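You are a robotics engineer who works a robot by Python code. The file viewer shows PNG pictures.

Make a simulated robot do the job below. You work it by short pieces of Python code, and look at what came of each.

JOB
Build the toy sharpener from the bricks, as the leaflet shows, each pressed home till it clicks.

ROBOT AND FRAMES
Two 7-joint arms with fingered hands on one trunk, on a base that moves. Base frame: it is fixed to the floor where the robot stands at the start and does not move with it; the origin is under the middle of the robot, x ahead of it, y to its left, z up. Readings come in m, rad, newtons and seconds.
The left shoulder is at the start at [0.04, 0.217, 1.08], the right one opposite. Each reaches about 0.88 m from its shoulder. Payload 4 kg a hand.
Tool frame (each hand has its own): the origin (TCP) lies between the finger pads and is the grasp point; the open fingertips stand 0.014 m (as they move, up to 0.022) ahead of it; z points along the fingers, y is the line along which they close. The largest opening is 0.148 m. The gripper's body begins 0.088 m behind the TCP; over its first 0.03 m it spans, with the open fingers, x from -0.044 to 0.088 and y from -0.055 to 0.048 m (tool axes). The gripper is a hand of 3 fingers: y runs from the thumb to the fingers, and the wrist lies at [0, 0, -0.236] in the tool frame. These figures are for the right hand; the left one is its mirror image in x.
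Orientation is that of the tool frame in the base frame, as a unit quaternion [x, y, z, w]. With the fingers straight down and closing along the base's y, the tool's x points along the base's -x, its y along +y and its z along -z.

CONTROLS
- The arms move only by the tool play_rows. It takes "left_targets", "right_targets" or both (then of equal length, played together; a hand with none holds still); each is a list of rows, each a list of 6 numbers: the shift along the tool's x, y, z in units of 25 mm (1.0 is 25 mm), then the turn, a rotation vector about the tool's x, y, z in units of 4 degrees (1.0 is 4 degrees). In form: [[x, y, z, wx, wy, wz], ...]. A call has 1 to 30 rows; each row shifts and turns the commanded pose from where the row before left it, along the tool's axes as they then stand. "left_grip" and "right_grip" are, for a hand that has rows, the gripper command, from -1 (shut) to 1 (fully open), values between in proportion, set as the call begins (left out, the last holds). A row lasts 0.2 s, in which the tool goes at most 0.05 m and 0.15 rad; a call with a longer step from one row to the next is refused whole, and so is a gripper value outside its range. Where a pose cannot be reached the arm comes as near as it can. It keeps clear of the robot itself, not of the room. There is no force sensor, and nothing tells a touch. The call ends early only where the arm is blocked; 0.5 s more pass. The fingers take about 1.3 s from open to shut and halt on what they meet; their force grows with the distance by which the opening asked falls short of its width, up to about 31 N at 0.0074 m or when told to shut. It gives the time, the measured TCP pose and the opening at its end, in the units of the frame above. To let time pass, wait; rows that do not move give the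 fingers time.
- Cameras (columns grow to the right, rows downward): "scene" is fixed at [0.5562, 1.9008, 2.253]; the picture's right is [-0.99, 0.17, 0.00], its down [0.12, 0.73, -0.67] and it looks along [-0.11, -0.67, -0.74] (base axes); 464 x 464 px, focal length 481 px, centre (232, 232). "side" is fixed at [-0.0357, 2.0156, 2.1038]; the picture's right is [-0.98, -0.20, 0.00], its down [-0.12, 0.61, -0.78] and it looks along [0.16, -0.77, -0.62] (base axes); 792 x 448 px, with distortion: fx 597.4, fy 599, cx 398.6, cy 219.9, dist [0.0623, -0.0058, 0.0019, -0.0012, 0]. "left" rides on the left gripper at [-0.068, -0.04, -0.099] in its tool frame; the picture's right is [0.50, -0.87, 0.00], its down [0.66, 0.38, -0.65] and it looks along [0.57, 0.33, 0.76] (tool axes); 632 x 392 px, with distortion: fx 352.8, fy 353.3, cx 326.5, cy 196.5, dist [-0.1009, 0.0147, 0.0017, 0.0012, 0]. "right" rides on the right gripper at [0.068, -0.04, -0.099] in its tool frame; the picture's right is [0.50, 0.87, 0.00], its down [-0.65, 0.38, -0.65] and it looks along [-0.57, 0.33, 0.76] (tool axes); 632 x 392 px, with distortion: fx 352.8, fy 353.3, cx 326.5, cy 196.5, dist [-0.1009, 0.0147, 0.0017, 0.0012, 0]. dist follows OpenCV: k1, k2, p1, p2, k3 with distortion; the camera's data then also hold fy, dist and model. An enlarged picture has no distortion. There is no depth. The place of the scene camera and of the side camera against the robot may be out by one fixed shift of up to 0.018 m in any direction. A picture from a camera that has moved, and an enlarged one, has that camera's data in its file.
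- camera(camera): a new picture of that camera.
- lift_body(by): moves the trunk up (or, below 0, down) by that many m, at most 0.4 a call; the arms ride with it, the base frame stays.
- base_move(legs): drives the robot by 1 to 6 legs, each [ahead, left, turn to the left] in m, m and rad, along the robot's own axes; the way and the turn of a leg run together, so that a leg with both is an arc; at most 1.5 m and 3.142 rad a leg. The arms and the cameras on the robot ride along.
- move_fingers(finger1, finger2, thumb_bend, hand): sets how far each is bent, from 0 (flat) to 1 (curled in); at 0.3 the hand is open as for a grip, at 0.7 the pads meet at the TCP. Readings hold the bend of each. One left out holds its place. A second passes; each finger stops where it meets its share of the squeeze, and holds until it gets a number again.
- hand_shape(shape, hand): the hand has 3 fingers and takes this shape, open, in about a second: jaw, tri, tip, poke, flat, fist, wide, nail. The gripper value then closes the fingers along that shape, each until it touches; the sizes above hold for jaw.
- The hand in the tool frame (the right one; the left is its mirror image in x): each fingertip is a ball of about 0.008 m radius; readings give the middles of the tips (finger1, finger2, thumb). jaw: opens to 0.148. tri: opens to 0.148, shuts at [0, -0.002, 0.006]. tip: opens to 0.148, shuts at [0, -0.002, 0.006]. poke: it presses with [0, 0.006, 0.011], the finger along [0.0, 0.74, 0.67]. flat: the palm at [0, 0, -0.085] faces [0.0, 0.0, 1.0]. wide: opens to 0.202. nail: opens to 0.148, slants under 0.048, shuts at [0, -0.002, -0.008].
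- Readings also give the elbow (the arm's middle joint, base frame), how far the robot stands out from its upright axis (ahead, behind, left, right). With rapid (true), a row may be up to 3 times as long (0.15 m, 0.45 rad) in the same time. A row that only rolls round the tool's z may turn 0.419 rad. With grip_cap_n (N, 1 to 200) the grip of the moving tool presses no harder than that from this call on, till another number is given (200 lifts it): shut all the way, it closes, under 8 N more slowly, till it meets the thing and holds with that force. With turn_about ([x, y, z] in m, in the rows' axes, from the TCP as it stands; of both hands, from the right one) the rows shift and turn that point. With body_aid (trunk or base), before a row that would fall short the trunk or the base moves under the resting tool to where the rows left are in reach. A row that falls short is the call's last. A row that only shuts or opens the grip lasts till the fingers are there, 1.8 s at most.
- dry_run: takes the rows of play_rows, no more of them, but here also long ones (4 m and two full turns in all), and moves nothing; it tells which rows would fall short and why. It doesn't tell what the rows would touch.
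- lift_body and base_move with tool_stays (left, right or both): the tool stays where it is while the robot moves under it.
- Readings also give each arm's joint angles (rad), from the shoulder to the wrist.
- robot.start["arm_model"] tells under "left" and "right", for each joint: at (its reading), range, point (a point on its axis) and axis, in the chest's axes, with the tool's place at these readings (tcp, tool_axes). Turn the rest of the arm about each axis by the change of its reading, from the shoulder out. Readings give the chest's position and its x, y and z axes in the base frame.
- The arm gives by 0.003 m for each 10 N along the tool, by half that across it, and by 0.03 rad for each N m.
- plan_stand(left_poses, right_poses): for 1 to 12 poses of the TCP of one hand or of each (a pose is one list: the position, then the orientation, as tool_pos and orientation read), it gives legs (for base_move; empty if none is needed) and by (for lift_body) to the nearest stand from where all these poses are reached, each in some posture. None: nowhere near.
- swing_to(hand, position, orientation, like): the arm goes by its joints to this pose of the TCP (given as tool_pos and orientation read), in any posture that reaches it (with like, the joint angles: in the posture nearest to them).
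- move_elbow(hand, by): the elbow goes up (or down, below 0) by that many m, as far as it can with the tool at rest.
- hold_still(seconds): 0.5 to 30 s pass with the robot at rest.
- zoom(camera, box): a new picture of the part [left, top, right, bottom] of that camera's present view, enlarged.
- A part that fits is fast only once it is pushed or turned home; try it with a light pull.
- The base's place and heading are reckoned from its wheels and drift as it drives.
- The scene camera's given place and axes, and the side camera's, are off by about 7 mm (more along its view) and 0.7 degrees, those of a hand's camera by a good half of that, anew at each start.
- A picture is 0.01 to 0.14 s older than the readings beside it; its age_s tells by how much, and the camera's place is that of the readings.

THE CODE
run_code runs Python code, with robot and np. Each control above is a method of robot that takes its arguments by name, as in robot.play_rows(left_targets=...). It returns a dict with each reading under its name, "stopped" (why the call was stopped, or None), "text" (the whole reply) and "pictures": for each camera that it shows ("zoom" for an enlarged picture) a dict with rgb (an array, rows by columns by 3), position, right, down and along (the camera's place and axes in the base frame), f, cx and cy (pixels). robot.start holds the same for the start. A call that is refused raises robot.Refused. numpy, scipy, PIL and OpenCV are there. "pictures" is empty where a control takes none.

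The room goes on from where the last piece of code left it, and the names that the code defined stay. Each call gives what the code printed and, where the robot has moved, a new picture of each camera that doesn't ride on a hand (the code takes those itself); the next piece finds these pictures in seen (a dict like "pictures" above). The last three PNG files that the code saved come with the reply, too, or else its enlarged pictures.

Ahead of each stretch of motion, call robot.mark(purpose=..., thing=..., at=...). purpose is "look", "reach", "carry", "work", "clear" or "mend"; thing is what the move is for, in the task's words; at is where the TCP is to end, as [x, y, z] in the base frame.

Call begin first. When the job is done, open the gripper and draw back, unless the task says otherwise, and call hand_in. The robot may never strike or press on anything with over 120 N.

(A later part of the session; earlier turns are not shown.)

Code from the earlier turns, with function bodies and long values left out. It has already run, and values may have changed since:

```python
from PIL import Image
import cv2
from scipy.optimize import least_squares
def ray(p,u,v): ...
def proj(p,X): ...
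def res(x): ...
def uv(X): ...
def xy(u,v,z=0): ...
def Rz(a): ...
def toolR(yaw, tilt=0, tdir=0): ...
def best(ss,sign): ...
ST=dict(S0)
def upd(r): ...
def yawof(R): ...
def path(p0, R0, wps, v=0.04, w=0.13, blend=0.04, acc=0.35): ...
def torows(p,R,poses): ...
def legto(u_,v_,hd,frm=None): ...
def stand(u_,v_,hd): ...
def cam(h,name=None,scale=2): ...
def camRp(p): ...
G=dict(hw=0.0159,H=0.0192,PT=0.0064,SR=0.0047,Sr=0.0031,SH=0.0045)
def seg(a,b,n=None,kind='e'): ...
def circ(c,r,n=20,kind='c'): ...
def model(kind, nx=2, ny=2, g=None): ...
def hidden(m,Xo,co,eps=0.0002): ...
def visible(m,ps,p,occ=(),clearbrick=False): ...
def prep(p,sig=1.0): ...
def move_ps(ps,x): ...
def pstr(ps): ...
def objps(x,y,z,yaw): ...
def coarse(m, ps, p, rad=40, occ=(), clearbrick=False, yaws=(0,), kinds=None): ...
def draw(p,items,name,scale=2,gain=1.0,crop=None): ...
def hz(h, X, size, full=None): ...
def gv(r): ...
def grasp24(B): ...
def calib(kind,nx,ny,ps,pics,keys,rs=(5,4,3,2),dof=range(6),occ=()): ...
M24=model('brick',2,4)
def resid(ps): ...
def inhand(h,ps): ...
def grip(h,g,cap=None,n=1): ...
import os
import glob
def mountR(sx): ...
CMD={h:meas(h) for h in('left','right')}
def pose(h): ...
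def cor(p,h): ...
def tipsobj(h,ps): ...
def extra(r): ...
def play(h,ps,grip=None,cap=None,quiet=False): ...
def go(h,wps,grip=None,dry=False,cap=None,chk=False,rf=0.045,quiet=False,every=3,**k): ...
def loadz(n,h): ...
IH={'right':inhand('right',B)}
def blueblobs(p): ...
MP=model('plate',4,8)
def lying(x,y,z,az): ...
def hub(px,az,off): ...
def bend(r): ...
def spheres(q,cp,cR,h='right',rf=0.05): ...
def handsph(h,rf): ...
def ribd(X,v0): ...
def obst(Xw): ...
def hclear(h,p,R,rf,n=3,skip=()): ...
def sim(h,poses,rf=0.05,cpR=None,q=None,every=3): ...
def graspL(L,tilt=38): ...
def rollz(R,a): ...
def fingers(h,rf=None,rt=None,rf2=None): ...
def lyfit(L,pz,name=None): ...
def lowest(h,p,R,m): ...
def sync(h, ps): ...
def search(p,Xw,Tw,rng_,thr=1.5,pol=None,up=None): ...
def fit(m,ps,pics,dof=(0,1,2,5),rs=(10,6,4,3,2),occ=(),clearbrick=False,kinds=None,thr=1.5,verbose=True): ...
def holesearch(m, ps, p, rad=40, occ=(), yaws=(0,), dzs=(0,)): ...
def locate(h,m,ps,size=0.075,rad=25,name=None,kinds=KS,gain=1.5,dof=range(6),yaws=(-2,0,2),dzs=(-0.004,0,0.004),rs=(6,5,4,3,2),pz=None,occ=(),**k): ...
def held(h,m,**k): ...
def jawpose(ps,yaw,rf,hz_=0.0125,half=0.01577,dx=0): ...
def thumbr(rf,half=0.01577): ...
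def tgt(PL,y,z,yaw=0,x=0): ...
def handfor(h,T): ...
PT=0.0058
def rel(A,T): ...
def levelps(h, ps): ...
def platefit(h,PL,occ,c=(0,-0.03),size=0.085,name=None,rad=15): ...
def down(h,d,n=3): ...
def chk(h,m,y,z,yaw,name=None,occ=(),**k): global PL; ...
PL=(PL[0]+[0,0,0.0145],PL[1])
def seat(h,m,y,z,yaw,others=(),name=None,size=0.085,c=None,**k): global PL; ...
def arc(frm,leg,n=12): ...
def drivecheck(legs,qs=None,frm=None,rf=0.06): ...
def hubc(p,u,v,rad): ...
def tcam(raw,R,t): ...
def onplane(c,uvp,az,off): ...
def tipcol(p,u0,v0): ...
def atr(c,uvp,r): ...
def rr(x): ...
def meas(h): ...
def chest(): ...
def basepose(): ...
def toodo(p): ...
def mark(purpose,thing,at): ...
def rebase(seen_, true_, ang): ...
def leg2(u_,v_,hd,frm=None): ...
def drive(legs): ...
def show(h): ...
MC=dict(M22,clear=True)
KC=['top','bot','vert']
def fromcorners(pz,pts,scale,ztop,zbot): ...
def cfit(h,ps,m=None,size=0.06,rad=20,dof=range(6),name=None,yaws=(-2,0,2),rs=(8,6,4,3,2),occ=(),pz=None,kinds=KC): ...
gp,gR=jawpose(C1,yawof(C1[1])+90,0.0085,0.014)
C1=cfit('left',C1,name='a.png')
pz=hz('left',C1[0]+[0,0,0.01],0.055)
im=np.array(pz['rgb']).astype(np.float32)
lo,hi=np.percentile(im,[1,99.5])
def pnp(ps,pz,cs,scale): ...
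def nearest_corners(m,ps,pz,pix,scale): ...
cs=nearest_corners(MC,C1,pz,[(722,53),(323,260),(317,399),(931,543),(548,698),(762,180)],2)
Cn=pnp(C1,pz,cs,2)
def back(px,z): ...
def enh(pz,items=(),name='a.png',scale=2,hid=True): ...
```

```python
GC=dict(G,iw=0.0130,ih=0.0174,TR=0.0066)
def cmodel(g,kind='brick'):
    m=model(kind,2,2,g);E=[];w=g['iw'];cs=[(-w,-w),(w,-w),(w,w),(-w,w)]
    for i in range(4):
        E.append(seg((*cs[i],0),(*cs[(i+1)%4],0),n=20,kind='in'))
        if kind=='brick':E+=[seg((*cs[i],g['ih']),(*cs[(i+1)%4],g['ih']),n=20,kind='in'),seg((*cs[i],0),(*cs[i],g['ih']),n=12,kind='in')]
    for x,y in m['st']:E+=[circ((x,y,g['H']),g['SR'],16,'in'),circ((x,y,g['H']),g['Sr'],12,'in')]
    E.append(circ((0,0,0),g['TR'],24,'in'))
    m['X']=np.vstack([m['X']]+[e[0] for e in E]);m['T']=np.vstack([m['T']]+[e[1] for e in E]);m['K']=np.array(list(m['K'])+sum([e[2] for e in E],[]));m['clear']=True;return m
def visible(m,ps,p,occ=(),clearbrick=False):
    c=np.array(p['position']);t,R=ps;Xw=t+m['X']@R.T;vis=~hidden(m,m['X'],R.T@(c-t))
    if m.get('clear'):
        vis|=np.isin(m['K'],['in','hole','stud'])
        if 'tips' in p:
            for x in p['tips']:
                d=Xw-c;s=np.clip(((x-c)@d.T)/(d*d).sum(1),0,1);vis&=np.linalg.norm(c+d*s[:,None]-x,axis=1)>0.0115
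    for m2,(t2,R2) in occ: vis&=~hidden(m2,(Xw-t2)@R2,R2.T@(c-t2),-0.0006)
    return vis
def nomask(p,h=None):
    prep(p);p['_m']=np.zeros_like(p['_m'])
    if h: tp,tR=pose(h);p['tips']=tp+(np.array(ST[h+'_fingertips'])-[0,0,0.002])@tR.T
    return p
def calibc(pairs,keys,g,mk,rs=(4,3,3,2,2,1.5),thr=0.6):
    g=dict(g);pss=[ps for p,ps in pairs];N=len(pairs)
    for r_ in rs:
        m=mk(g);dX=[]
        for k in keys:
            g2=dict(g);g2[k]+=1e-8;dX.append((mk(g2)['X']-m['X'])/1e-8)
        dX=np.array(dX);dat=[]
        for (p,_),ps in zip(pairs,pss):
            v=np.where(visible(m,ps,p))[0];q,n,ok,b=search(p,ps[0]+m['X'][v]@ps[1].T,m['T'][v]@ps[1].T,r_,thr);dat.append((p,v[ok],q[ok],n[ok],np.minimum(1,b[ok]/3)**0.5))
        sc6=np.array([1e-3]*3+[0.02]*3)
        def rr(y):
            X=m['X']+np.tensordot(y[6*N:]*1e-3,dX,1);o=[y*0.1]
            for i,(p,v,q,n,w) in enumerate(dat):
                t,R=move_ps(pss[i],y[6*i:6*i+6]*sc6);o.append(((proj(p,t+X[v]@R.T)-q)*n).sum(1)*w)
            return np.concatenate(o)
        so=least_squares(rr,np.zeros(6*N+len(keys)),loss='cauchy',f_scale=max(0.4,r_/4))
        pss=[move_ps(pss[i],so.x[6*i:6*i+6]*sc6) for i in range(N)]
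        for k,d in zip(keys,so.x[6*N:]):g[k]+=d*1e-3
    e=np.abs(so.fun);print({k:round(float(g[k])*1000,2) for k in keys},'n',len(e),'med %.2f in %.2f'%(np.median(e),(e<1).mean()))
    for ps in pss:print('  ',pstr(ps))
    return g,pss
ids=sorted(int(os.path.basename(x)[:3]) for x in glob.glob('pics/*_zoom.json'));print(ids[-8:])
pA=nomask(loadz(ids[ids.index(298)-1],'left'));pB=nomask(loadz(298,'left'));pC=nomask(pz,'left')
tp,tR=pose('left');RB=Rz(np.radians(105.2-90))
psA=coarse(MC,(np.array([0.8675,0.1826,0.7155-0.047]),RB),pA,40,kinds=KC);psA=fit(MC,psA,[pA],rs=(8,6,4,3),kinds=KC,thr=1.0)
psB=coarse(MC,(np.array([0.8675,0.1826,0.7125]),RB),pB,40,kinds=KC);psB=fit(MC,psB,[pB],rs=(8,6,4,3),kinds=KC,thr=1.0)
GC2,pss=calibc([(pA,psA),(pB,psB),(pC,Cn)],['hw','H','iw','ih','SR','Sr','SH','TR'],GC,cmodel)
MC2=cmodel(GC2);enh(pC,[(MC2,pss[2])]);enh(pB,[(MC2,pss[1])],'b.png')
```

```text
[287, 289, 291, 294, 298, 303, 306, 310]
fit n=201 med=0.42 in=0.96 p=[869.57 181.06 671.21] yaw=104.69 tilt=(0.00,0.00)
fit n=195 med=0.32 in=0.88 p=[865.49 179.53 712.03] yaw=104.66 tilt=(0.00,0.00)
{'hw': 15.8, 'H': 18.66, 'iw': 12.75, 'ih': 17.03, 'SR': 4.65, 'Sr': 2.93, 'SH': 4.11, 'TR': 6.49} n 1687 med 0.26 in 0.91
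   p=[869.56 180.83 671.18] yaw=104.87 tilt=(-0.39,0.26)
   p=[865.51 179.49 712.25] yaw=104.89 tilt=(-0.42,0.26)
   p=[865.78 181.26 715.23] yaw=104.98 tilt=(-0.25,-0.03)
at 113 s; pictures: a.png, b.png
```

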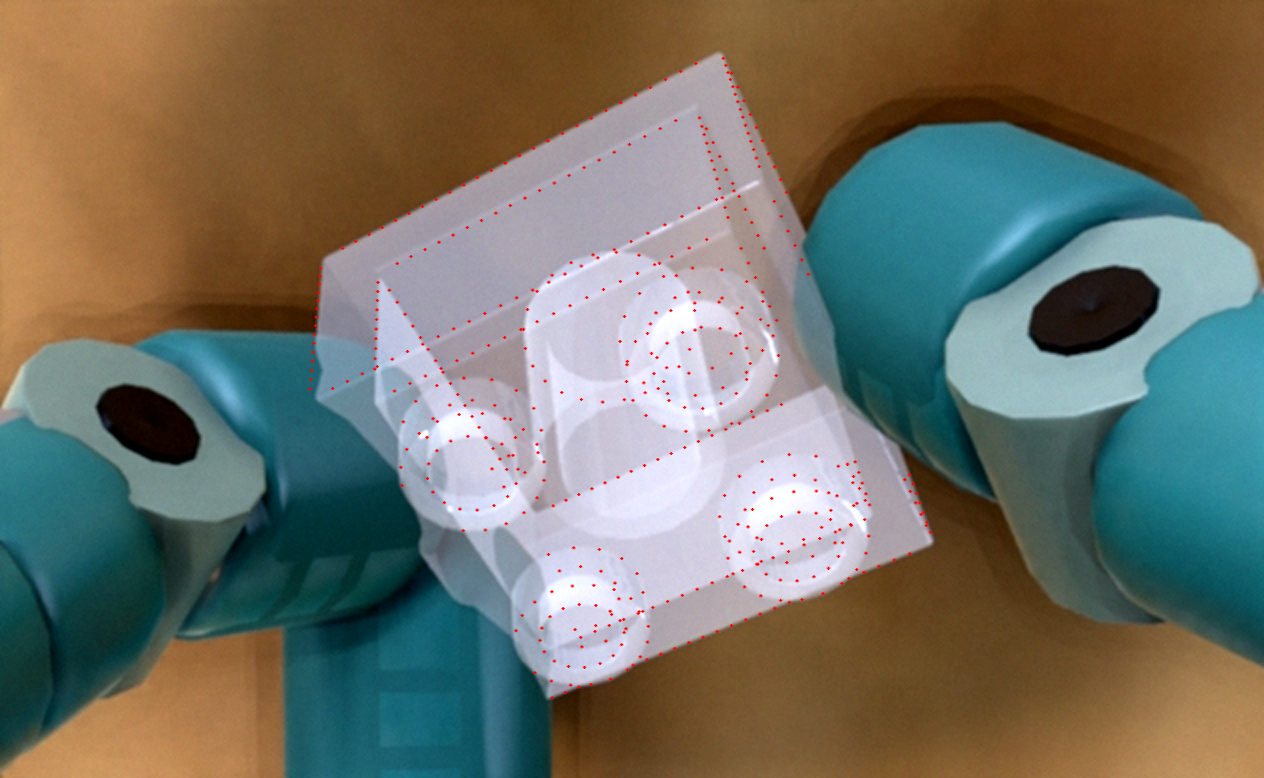

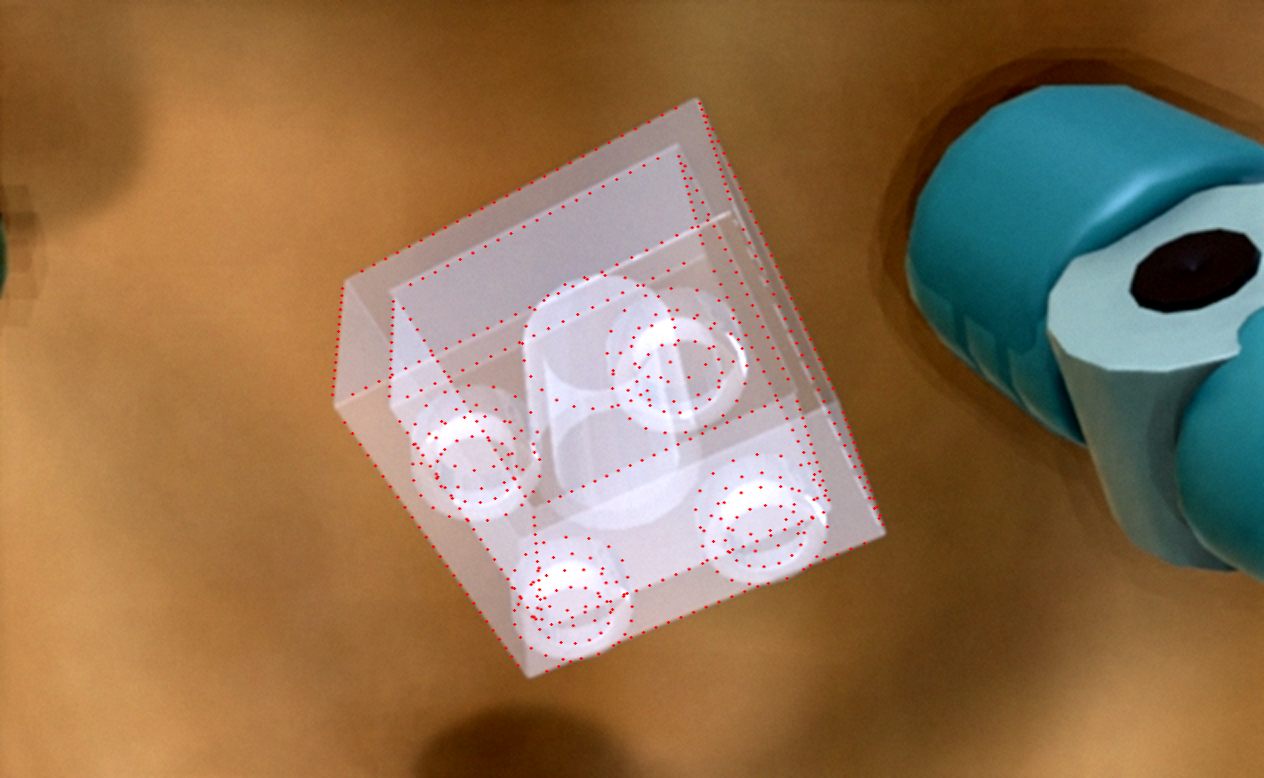

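```python
import inspect
names=['toolR','pose','meas','show','path','go','play','down','grip','gv','fingers','sim','clear','hclear','sync','rollz','cam','zm','hz','cor','onz','proj','ray','model','cmodel','nomask','calibc','cfit','coarse','fit','locate','held','inhand','tipsobj','platefit','levelps','tgt','handfor','rel','chk','seat','pnp','nearest_corners','fromcorners','enh','draw','objps','pstr','jawpose','thumbr','leg2','drive','drivecheck','basepose','mark','rebase','uv','xy']
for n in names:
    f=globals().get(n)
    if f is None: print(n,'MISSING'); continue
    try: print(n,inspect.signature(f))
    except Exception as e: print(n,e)
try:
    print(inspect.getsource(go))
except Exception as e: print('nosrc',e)
print(pstr(PL)); print(IH); print(pss)
print(CMD)
```

```text
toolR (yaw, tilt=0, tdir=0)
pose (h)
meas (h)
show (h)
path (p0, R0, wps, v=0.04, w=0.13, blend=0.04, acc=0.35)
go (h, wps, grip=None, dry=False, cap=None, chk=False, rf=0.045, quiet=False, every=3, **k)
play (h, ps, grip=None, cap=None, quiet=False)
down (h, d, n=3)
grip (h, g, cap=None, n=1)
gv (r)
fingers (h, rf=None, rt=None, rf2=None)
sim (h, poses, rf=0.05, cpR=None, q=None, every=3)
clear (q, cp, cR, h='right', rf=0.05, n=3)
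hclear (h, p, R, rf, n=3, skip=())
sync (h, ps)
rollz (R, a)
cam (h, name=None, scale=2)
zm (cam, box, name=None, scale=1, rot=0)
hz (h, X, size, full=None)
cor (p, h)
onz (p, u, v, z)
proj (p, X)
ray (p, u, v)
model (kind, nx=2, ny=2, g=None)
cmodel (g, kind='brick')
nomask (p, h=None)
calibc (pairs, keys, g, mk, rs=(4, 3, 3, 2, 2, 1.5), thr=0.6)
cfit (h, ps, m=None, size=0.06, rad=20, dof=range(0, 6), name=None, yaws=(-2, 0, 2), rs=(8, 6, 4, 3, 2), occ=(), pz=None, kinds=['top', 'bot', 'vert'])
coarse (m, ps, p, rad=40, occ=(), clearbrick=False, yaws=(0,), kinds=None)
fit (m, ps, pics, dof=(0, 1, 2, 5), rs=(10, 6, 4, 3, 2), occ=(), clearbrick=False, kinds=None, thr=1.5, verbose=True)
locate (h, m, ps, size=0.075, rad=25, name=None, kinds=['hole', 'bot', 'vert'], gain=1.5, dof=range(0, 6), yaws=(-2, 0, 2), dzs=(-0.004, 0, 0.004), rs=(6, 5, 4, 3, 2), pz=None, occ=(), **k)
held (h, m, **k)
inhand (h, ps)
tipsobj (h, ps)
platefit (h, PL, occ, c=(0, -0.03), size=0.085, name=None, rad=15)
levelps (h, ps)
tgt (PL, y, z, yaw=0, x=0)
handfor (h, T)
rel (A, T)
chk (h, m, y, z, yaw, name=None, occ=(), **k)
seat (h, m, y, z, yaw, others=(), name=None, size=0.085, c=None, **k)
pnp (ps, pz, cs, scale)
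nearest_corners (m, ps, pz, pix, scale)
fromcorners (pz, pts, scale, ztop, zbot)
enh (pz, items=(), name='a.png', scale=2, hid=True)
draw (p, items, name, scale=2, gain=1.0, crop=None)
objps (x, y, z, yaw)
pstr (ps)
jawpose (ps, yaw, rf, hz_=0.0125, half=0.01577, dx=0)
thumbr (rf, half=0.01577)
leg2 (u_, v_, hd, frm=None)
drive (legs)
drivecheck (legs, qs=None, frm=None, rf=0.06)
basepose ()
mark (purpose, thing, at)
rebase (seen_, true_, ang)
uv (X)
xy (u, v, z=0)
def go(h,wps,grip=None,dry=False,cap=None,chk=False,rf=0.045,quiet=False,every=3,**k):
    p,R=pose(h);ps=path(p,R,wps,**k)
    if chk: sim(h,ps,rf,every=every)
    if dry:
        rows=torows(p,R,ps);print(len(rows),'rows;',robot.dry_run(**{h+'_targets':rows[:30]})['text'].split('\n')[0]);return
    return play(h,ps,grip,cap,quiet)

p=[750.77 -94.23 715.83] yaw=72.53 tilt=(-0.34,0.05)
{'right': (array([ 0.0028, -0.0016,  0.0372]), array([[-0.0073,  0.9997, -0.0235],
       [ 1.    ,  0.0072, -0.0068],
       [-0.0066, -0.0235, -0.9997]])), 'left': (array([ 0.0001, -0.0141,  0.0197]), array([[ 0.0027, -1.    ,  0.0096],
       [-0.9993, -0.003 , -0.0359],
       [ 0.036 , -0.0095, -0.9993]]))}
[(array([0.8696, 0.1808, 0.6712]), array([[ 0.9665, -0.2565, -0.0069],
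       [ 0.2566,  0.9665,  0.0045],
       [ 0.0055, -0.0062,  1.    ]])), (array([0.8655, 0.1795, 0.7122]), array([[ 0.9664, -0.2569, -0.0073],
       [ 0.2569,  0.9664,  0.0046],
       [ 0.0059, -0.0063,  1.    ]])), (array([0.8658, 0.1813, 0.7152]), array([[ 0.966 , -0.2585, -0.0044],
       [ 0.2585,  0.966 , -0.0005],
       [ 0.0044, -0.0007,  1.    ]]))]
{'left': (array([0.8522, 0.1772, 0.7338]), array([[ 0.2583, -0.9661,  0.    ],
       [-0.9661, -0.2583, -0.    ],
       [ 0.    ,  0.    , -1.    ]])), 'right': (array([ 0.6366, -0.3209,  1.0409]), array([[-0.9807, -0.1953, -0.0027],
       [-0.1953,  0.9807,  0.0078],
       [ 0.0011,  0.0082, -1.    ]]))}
at 113 s; pictures: none, as the robot has not moved
```

```python
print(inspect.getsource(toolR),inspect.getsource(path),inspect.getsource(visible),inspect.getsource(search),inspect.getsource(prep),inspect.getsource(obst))
p=cam('left','l.png',2)
pz=hz('left',pss[2][0]+[0,0,0.01],0.06)
enh(nomask(pz,'left'),[(MC2,pss[2])],'a.png',2)
enh(pz,[],'b.png',2)
```

```text
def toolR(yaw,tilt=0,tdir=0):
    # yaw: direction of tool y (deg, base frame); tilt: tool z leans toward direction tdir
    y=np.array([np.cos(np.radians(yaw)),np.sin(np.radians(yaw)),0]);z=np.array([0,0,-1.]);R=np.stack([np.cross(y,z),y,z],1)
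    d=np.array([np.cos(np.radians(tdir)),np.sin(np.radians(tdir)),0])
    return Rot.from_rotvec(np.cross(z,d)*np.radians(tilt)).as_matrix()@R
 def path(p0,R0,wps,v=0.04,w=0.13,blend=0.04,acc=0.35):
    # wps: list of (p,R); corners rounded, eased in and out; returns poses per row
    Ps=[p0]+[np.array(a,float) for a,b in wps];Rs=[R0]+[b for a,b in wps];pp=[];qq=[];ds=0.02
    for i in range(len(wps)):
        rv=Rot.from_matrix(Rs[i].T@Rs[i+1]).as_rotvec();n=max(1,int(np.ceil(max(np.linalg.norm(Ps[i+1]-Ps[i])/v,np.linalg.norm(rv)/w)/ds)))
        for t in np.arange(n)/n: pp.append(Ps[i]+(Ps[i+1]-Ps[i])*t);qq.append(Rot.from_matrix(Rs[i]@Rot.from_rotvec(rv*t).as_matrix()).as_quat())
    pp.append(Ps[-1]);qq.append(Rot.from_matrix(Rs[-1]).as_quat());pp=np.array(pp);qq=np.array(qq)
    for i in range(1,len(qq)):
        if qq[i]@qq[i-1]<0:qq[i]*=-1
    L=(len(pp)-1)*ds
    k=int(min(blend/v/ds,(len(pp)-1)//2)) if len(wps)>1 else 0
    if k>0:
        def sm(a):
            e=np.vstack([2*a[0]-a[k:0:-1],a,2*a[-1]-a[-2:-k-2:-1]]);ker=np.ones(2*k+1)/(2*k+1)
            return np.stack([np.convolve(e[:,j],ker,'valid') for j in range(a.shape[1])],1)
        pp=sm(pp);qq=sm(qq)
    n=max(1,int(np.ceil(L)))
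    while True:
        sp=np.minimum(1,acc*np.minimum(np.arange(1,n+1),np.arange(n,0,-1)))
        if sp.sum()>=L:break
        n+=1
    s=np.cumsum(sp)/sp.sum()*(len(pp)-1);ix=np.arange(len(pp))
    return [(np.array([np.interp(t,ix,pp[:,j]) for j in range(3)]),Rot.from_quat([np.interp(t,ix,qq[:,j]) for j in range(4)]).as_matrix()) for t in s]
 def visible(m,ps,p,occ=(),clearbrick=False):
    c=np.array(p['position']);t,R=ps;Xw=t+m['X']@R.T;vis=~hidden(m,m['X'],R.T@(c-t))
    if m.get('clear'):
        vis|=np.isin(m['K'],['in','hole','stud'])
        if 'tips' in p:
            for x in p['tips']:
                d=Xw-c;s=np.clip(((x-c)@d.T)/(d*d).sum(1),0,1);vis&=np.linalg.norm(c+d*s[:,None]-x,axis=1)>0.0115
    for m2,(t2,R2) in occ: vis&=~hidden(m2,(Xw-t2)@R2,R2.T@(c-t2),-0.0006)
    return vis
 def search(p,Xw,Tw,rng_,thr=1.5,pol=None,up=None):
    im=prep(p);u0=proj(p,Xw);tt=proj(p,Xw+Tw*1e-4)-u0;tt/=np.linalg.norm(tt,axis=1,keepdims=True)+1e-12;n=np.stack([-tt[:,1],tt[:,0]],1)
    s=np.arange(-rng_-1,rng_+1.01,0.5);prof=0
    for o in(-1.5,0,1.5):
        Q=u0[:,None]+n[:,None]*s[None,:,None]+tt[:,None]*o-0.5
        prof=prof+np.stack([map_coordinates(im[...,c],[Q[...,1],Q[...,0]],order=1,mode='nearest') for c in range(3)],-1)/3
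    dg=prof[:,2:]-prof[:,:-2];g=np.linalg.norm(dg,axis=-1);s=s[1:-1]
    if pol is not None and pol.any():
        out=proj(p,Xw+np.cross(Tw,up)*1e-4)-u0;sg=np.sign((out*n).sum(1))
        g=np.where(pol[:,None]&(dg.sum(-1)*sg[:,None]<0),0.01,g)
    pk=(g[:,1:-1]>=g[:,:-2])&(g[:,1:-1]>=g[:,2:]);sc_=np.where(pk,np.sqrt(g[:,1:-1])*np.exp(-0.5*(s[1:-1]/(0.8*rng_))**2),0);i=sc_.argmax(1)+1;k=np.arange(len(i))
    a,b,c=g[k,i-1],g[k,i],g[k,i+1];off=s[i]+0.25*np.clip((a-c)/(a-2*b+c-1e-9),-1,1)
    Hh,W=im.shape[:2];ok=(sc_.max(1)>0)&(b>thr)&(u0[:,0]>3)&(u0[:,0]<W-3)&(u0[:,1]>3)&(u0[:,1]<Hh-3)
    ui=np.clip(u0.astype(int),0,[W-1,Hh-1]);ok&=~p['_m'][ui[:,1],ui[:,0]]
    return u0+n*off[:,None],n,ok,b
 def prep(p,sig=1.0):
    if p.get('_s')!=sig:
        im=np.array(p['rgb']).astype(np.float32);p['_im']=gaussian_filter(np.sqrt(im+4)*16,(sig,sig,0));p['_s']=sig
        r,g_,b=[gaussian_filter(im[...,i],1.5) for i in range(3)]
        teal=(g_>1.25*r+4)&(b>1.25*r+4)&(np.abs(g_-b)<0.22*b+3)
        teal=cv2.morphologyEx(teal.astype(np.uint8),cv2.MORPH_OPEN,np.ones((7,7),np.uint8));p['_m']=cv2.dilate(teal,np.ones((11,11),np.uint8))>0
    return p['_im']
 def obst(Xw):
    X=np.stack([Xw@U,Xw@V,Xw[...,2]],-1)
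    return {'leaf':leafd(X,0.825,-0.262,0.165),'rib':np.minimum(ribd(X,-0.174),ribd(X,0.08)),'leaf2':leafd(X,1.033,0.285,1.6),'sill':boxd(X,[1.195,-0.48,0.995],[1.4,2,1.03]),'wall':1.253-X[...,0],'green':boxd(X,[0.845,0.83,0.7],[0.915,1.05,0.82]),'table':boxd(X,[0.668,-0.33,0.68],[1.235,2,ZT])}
at 113 s; pictures: l.png, a.png, b.png
```

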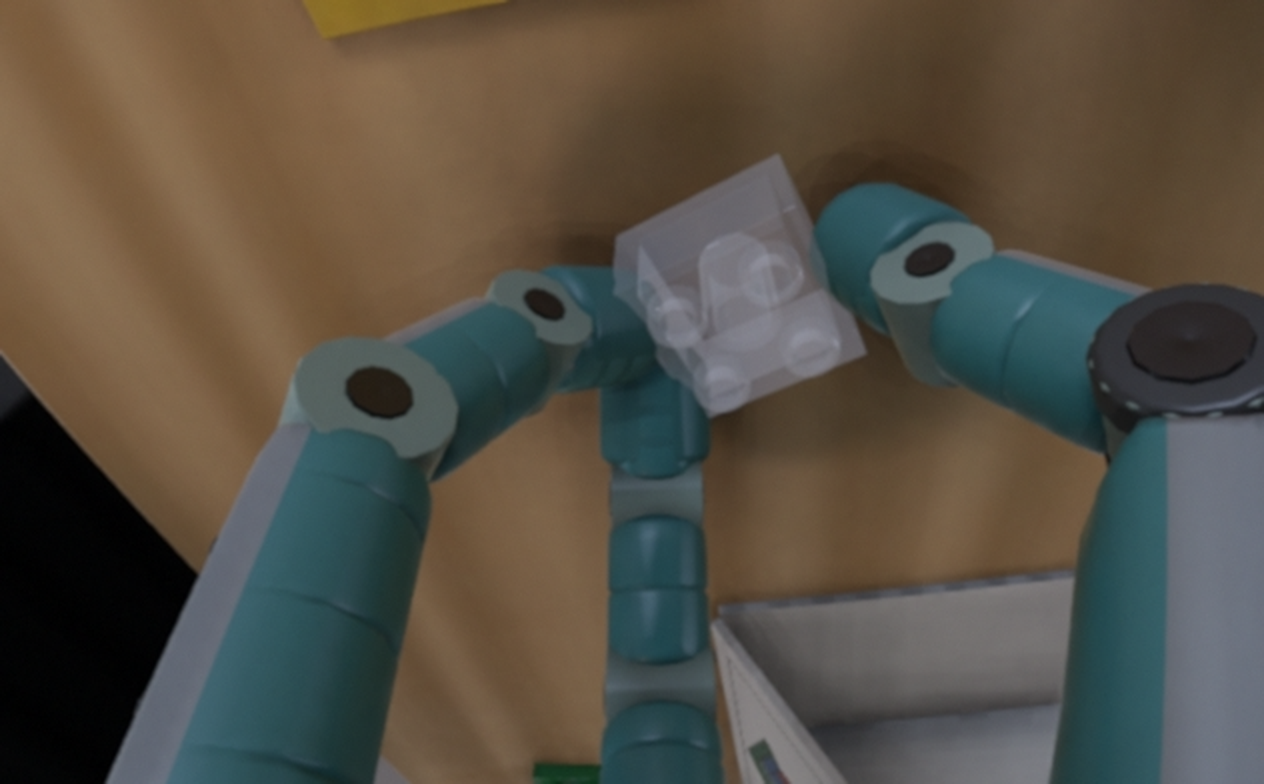

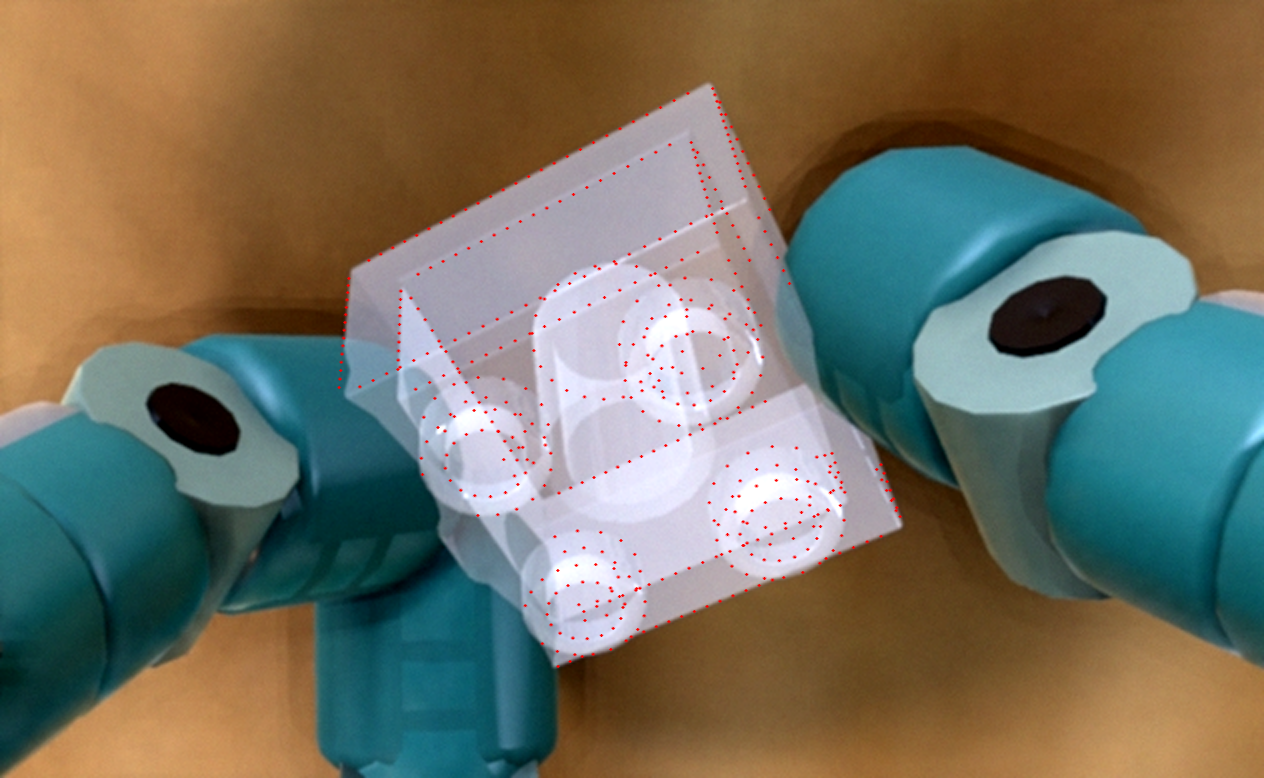

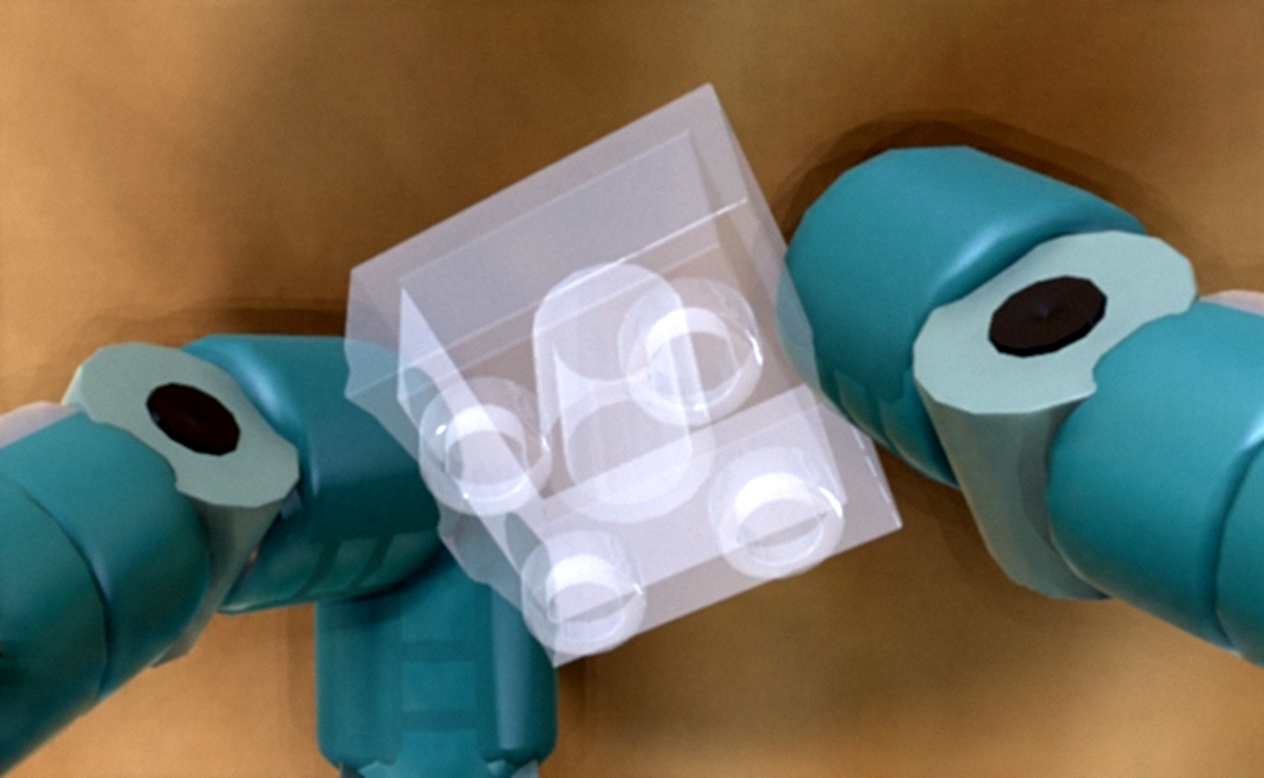

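```python
print(G, pstr(Cn), pstr(C1))
pz=hz('left',pss[2][0]+[0,0,0.01],0.05)
pz=nomask(pz)
res=[]
for dof in [(0,1,2,5),range(6)]:
    ps=fit(MC,(Cn[0],Rz(np.radians(15))),[pz],rs=(5,4,3,2,2,1.5),kinds=KC,thr=0.6,dof=dof);res.append(ps)
    print(pstr(inhand('left',ps)),tipsobj('left',ps).tolist())
enh(pz,[(MC,res[0])],'a.png',2)
enh(pz,[],'b.png',2)
```

```text
{'hw': 0.01577, 'H': 0.019, 'PT': 0.0058, 'SR': 0.00466, 'Sr': 0.00288, 'SH': 0.0041} p=[866.05 180.3  713.33] yaw=105.49 tilt=(-0.35,-0.32) p=[865.8  180.76 714.05] yaw=104.80 tilt=(2.13,0.00)
fit n=161 med=0.31 in=0.96 p=[865.78 181.13 714.77] yaw=104.87 tilt=(0.00,0.00)
p=[ -0.26 -14.14  18.99] yaw=-179.90 tilt=(0.00,0.00) [[-20.2, 4.2, 13.8], [-19.7, -6.3, 12.3], [22.2, -0.3, 12.4]]
fit n=159 med=0.22 in=0.94 p=[865.79 181.22 714.8 ] yaw=104.94 tilt=(0.00,-0.80)
p=[ -0.34 -14.17  18.97] yaw=-179.97 tilt=(0.78,0.21) [[-20.2, 4.3, 13.8], [-19.7, -6.2, 12.4], [22.2, -0.3, 12.3]]
at 113 s; pictures: a.png, b.png
```

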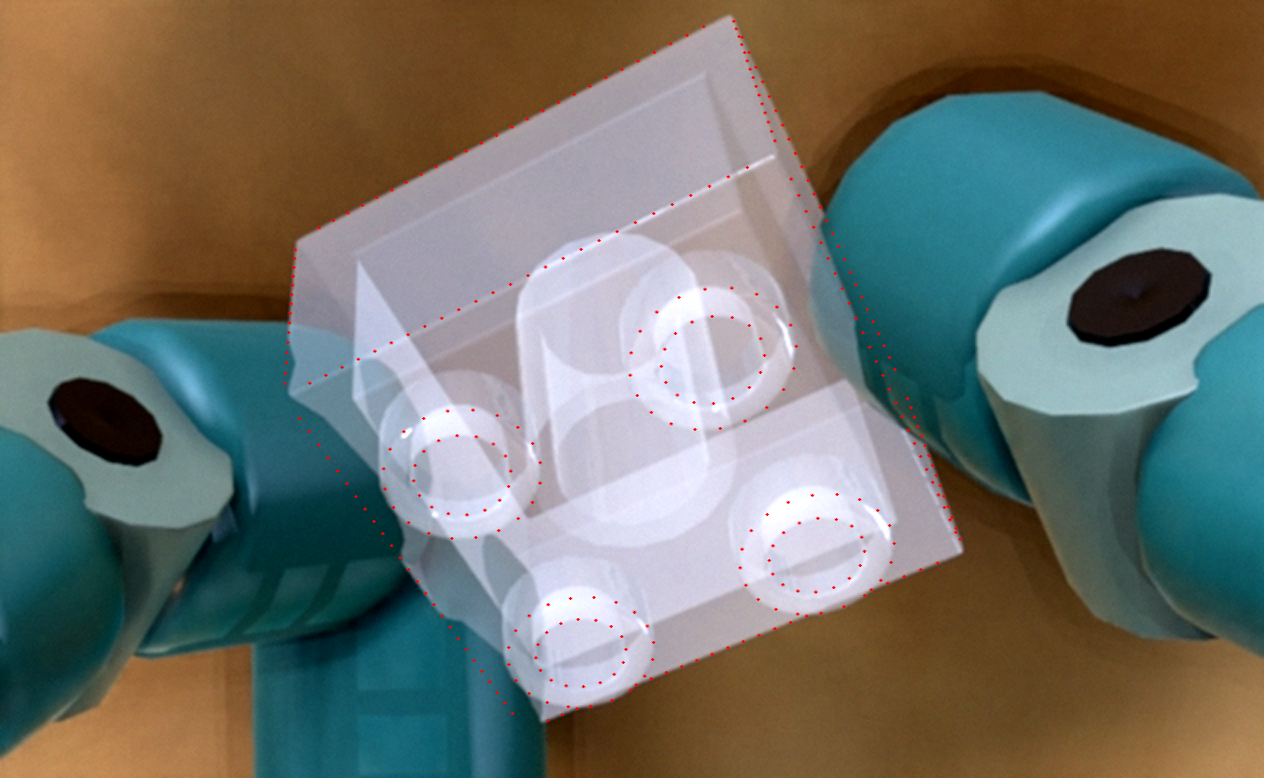

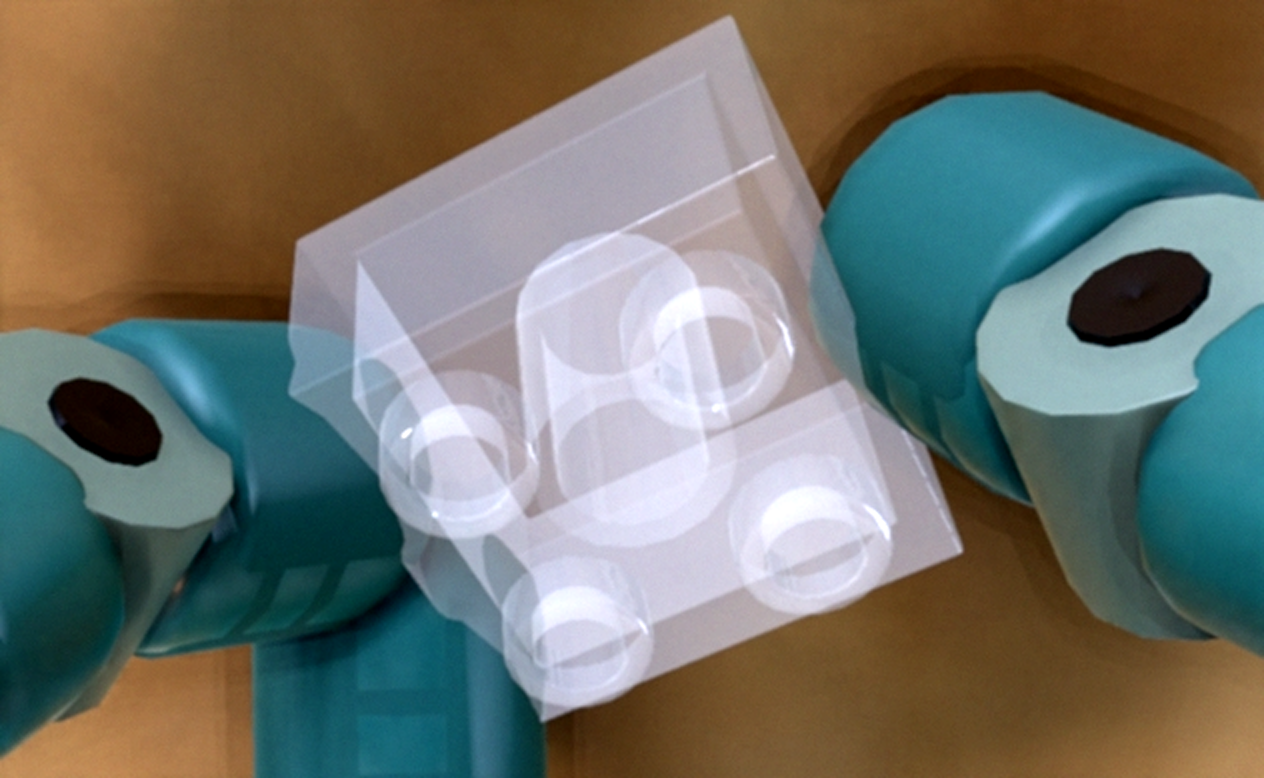

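```python
IH['left']=inhand('left',res[0])
T=tgt(PL,-0.032,PT,0)
Tl=(T[0],Rz(np.radians(72.53-90)))
hp,hR=handfor('left',Tl);print(hp,uv(hp),uv(pose('left')[0]))
p0,R0=pose('left')
wps=[(p0+[0,0,0.045],R0),(xy(0.75,0.16,0.81),toolR(175)),(hp+[0,0,0.065],hR),(hp+[0,0,0.022],hR)]
q=sim('left',path(p0,R0,wps),0.03,every=2)
print(ST['right_joint angles'],uv(pose('right')[0]))
```

```text
[ 0.7276 -0.1208  0.7406] [ 0.7363 -0.0415  0.7406] [0.8281 0.2682 0.7338]
0 [0.828 0.268 0.747] [ 1.14  0.68 -1.29  1.92 -2.59  2.08  0.92] 0.0 [0.72 0.52 0.96] [(0.018, 'table', 'Ftip'), (0.051, 'leaf', 'Fknuck'), (0.125, 'rib', 'Fknuck')]
2 [0.809 0.242 0.786] [ 1.22  0.63 -1.3   2.   -2.55  2.16  0.92] 0.0 [0.73 0.51 0.98] [(0.057, 'table', 'Ftip'), (0.062, 'leaf', 'Fdist'), (0.121, 'rib', 'Fknuck')]
4 [0.766 0.181 0.804] [ 1.27  0.48 -1.34  2.09 -2.55  2.23  0.94] 0.0 [0.76 0.46 0.99] [(0.059, 'leaf', 'Tknuck'), (0.075, 'table', 'Ftip'), (0.112, 'rib', 'Tknuck')]
6 [0.747 0.11  0.809] [ 1.3   0.28 -1.37  2.02 -2.55  2.24  0.94] 0.0 [0.77 0.38 0.99] [(0.076, 'leaf', 'Tknuck'), (0.08, 'rib', 'Tknuck'), (0.08, 'table', 'Ftip')]
8 [0.741 0.033 0.807] [ 1.32  0.07 -1.41  1.83 -2.56  2.21  0.9 ] 0.0 [0.78 0.31 0.99] [(0.078, 'table', 'Ftip'), (0.08, 'leaf', 'Tknuck'), (0.093, 'rib', 'Tknuck')]
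10 [ 0.737 -0.033  0.794] [ 1.32 -0.1  -1.44  1.62 -2.57  2.15  0.84] 0.0 [0.76 0.24 0.99] [(0.065, 'table', 'Ftip'), (0.078, 'leaf', 'Tknuck'), (0.107, 'rib', 'cam')]
12 [ 0.736 -0.041  0.763] [ 1.26 -0.12 -1.47  1.57 -2.6   2.1   0.83] 0.0 [0.76 0.24 0.97] [(0.034, 'table', 'Ftip'), (0.062, 'leaf', 'Tknuck'), (0.096, 'rib', 'cam')]
worst (0.051, 'leaf', 'Fknuck', 0)
[2.053, 1.218, -1.421, 2.105, -2.159, 2.616, 1.108] [ 0.6675 -0.2503  1.0409]
at 113 s; pictures: none, as the robot has not moved
```

```python
mark('carry','clear 2x2 brick',hp+[0,0,0.004])
def heldc(h,name=None,m=None,dof=range(6),size=0.05,rs=(5,4,3,2,2,1.5)):
    m=m or MC;tp,tR=pose(h);ps=(tp+tR@IH[h][0],tR@IH[h][1]);pz=nomask(hz(h,ps[0]+[0,0,0.01],size))
    ps=fit(m,ps,[pz],rs=rs,kinds=KC,thr=0.6,dof=dof,verbose=False);heldc.pz=pz
    print(fit.txt,'in hand',pstr(inhand(h,ps)),tipsobj(h,ps).tolist())
    if name: enh(pz,[(m,ps)],name,2)
    return ps
down('left',-0.008,2)
ps=heldc('left','a.png')
```

```text
fit n=158 med=0.18 in=0.96  in hand p=[ -0.17 -14.2   19.05] yaw=-179.97 tilt=(-0.31,0.21) [[-20.3, 4.2, 14.0], [-19.8, -6.2, 12.4], [22.1, -0.3, 12.4]]
at 114 s; pictures: scene, side, a.png
```

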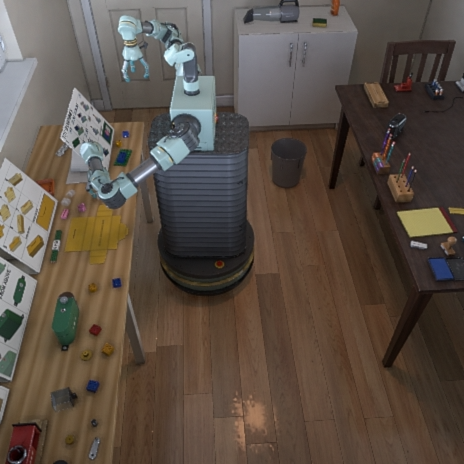

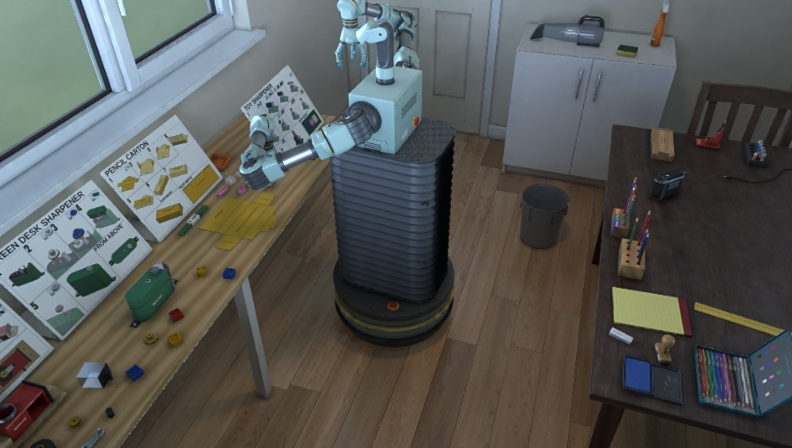

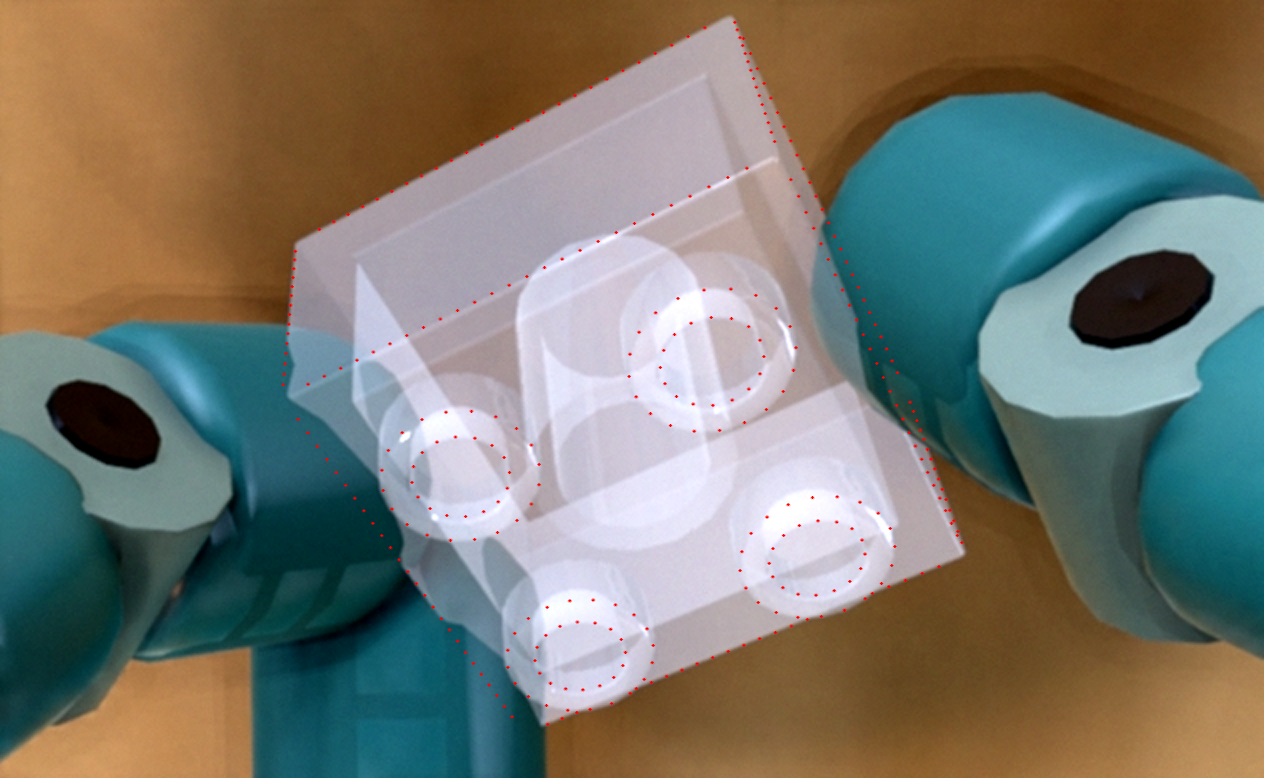

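```python
IH['left']=inhand('left',ps)
p0,R0=pose('left')
wps=[(p0+[0,0,0.035],R0),(xy(0.75,0.16,0.805),toolR(175)),(hp+[0,0,0.06],hR),(hp+[0,0,0.032],hR)]
go('left',wps)
p=cor(cam('left'),'left')
B24=tgt(PL,0.016,PT)
draw(p,[(MP,PL,(255,0,255),[(M24,B24)]),(M24,B24)],'a.png',2,1.3);
```

```text
left uv [ 0.735 -0.041  0.774] yaw 162.9 meas-cmd [-1.8  0.4  1.4] [0.   0.   0.31] w 0.0276 q [ 1.34 -0.12 -1.52  1.61 -2.48  2.03  0.92] elb [0.77 0.24 1.  ] t 116.5
at 117 s; pictures: scene, side, a.png
```

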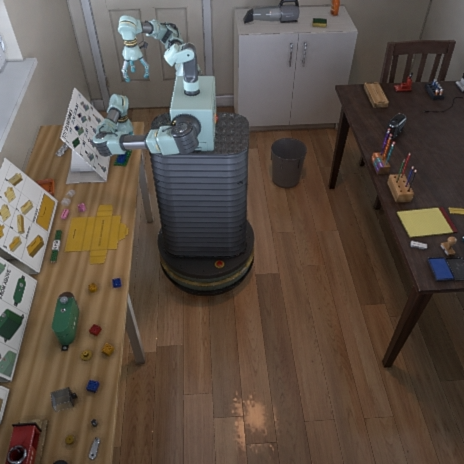

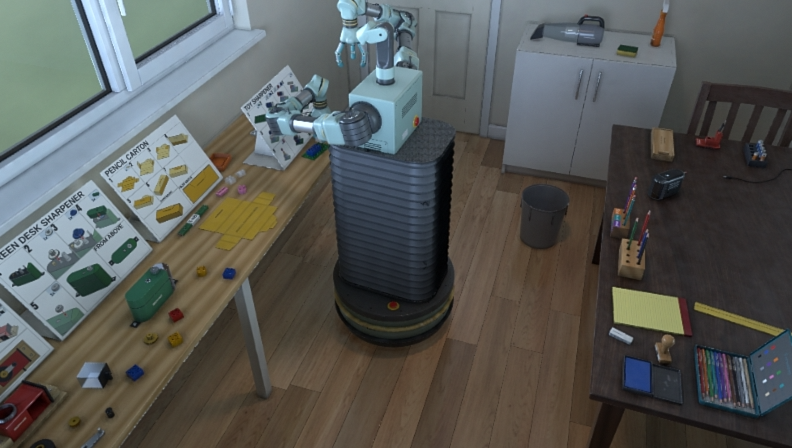

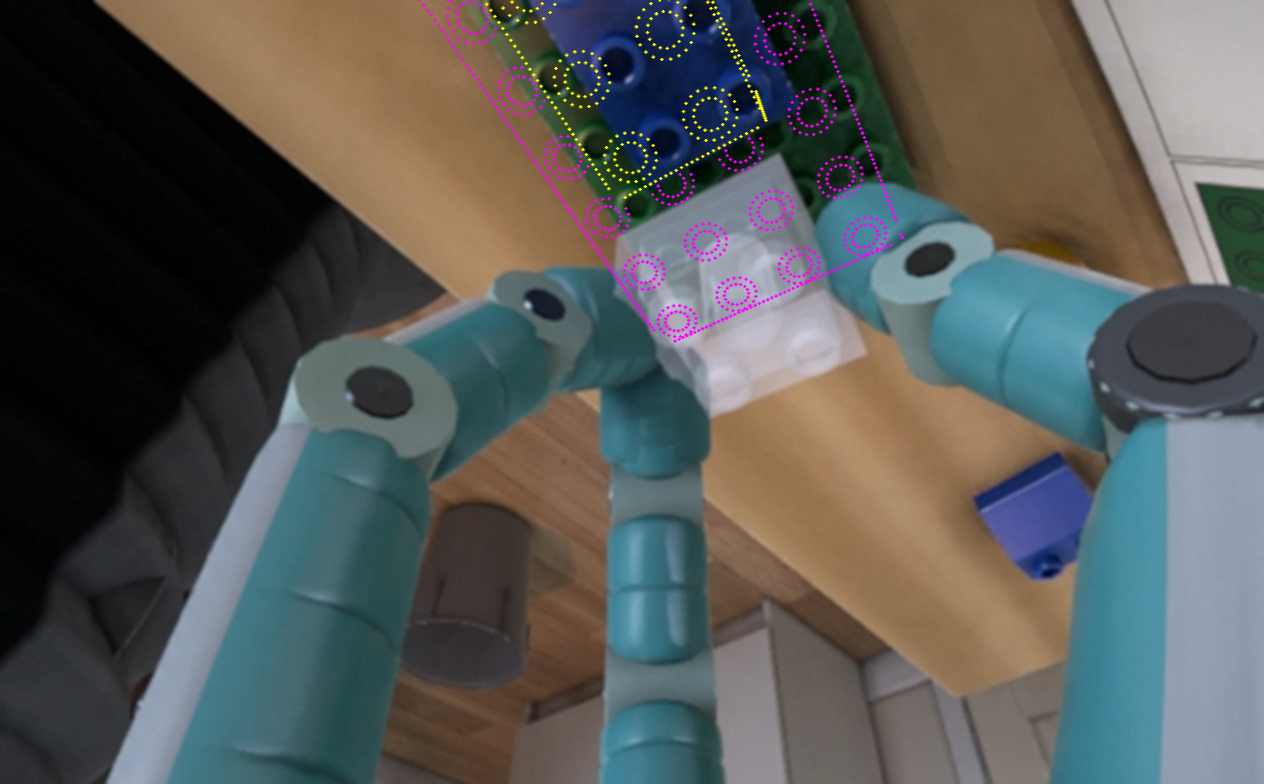

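```python
Bh=heldc('left')
pz=hz('left',PL[0]+PL[1]@[0.005,0.0,0.015],0.085)
B=locate('left',M24,levelps('left',B24),pz=pz,rad=70,dof=(0,1,2,5),yaws=(-2,0,2),dzs=(-0.003,0,0.003),kinds=['hole','stud','top'])
PLg=(B[0]-B[1]@[0,0.016,PT],B[1]);print(pstr(PLg))
PL2=locate('left',MP,PLg,pz=pz,rad=6,occ=[(M24,B),(MC,Bh)],yaws=(0,),dzs=(-0.002,0,0.002),kinds=['hole','stud'],dof=(0,1,2,5))
draw(pz,[(M24,B),(MP,PL2,(255,0,255),[(M24,B),(MC,Bh)])],'a.png',2,1.6);
```

```text
fit n=143 med=0.22 in=0.95  in hand p=[ -0.11 -14.29  19.  ] yaw=-179.94 tilt=(-0.31,0.13) [[-20.4, 4.3, 13.9], [-19.9, -6.2, 12.3], [22.0, -0.3, 12.4]]
fit n=220 med=0.32 in=0.94 p=[760.9  -81.71 720.67] yaw=73.38 tilt=(-0.00,0.00)
p=[756.32 -97.04 714.87] yaw=73.38 tilt=(-0.00,0.00)
fit n=258 med=0.27 in=0.93 p=[756.24 -97.27 714.08] yaw=73.25 tilt=(-0.00,0.00)
at 117 s; pictures: a.png
```

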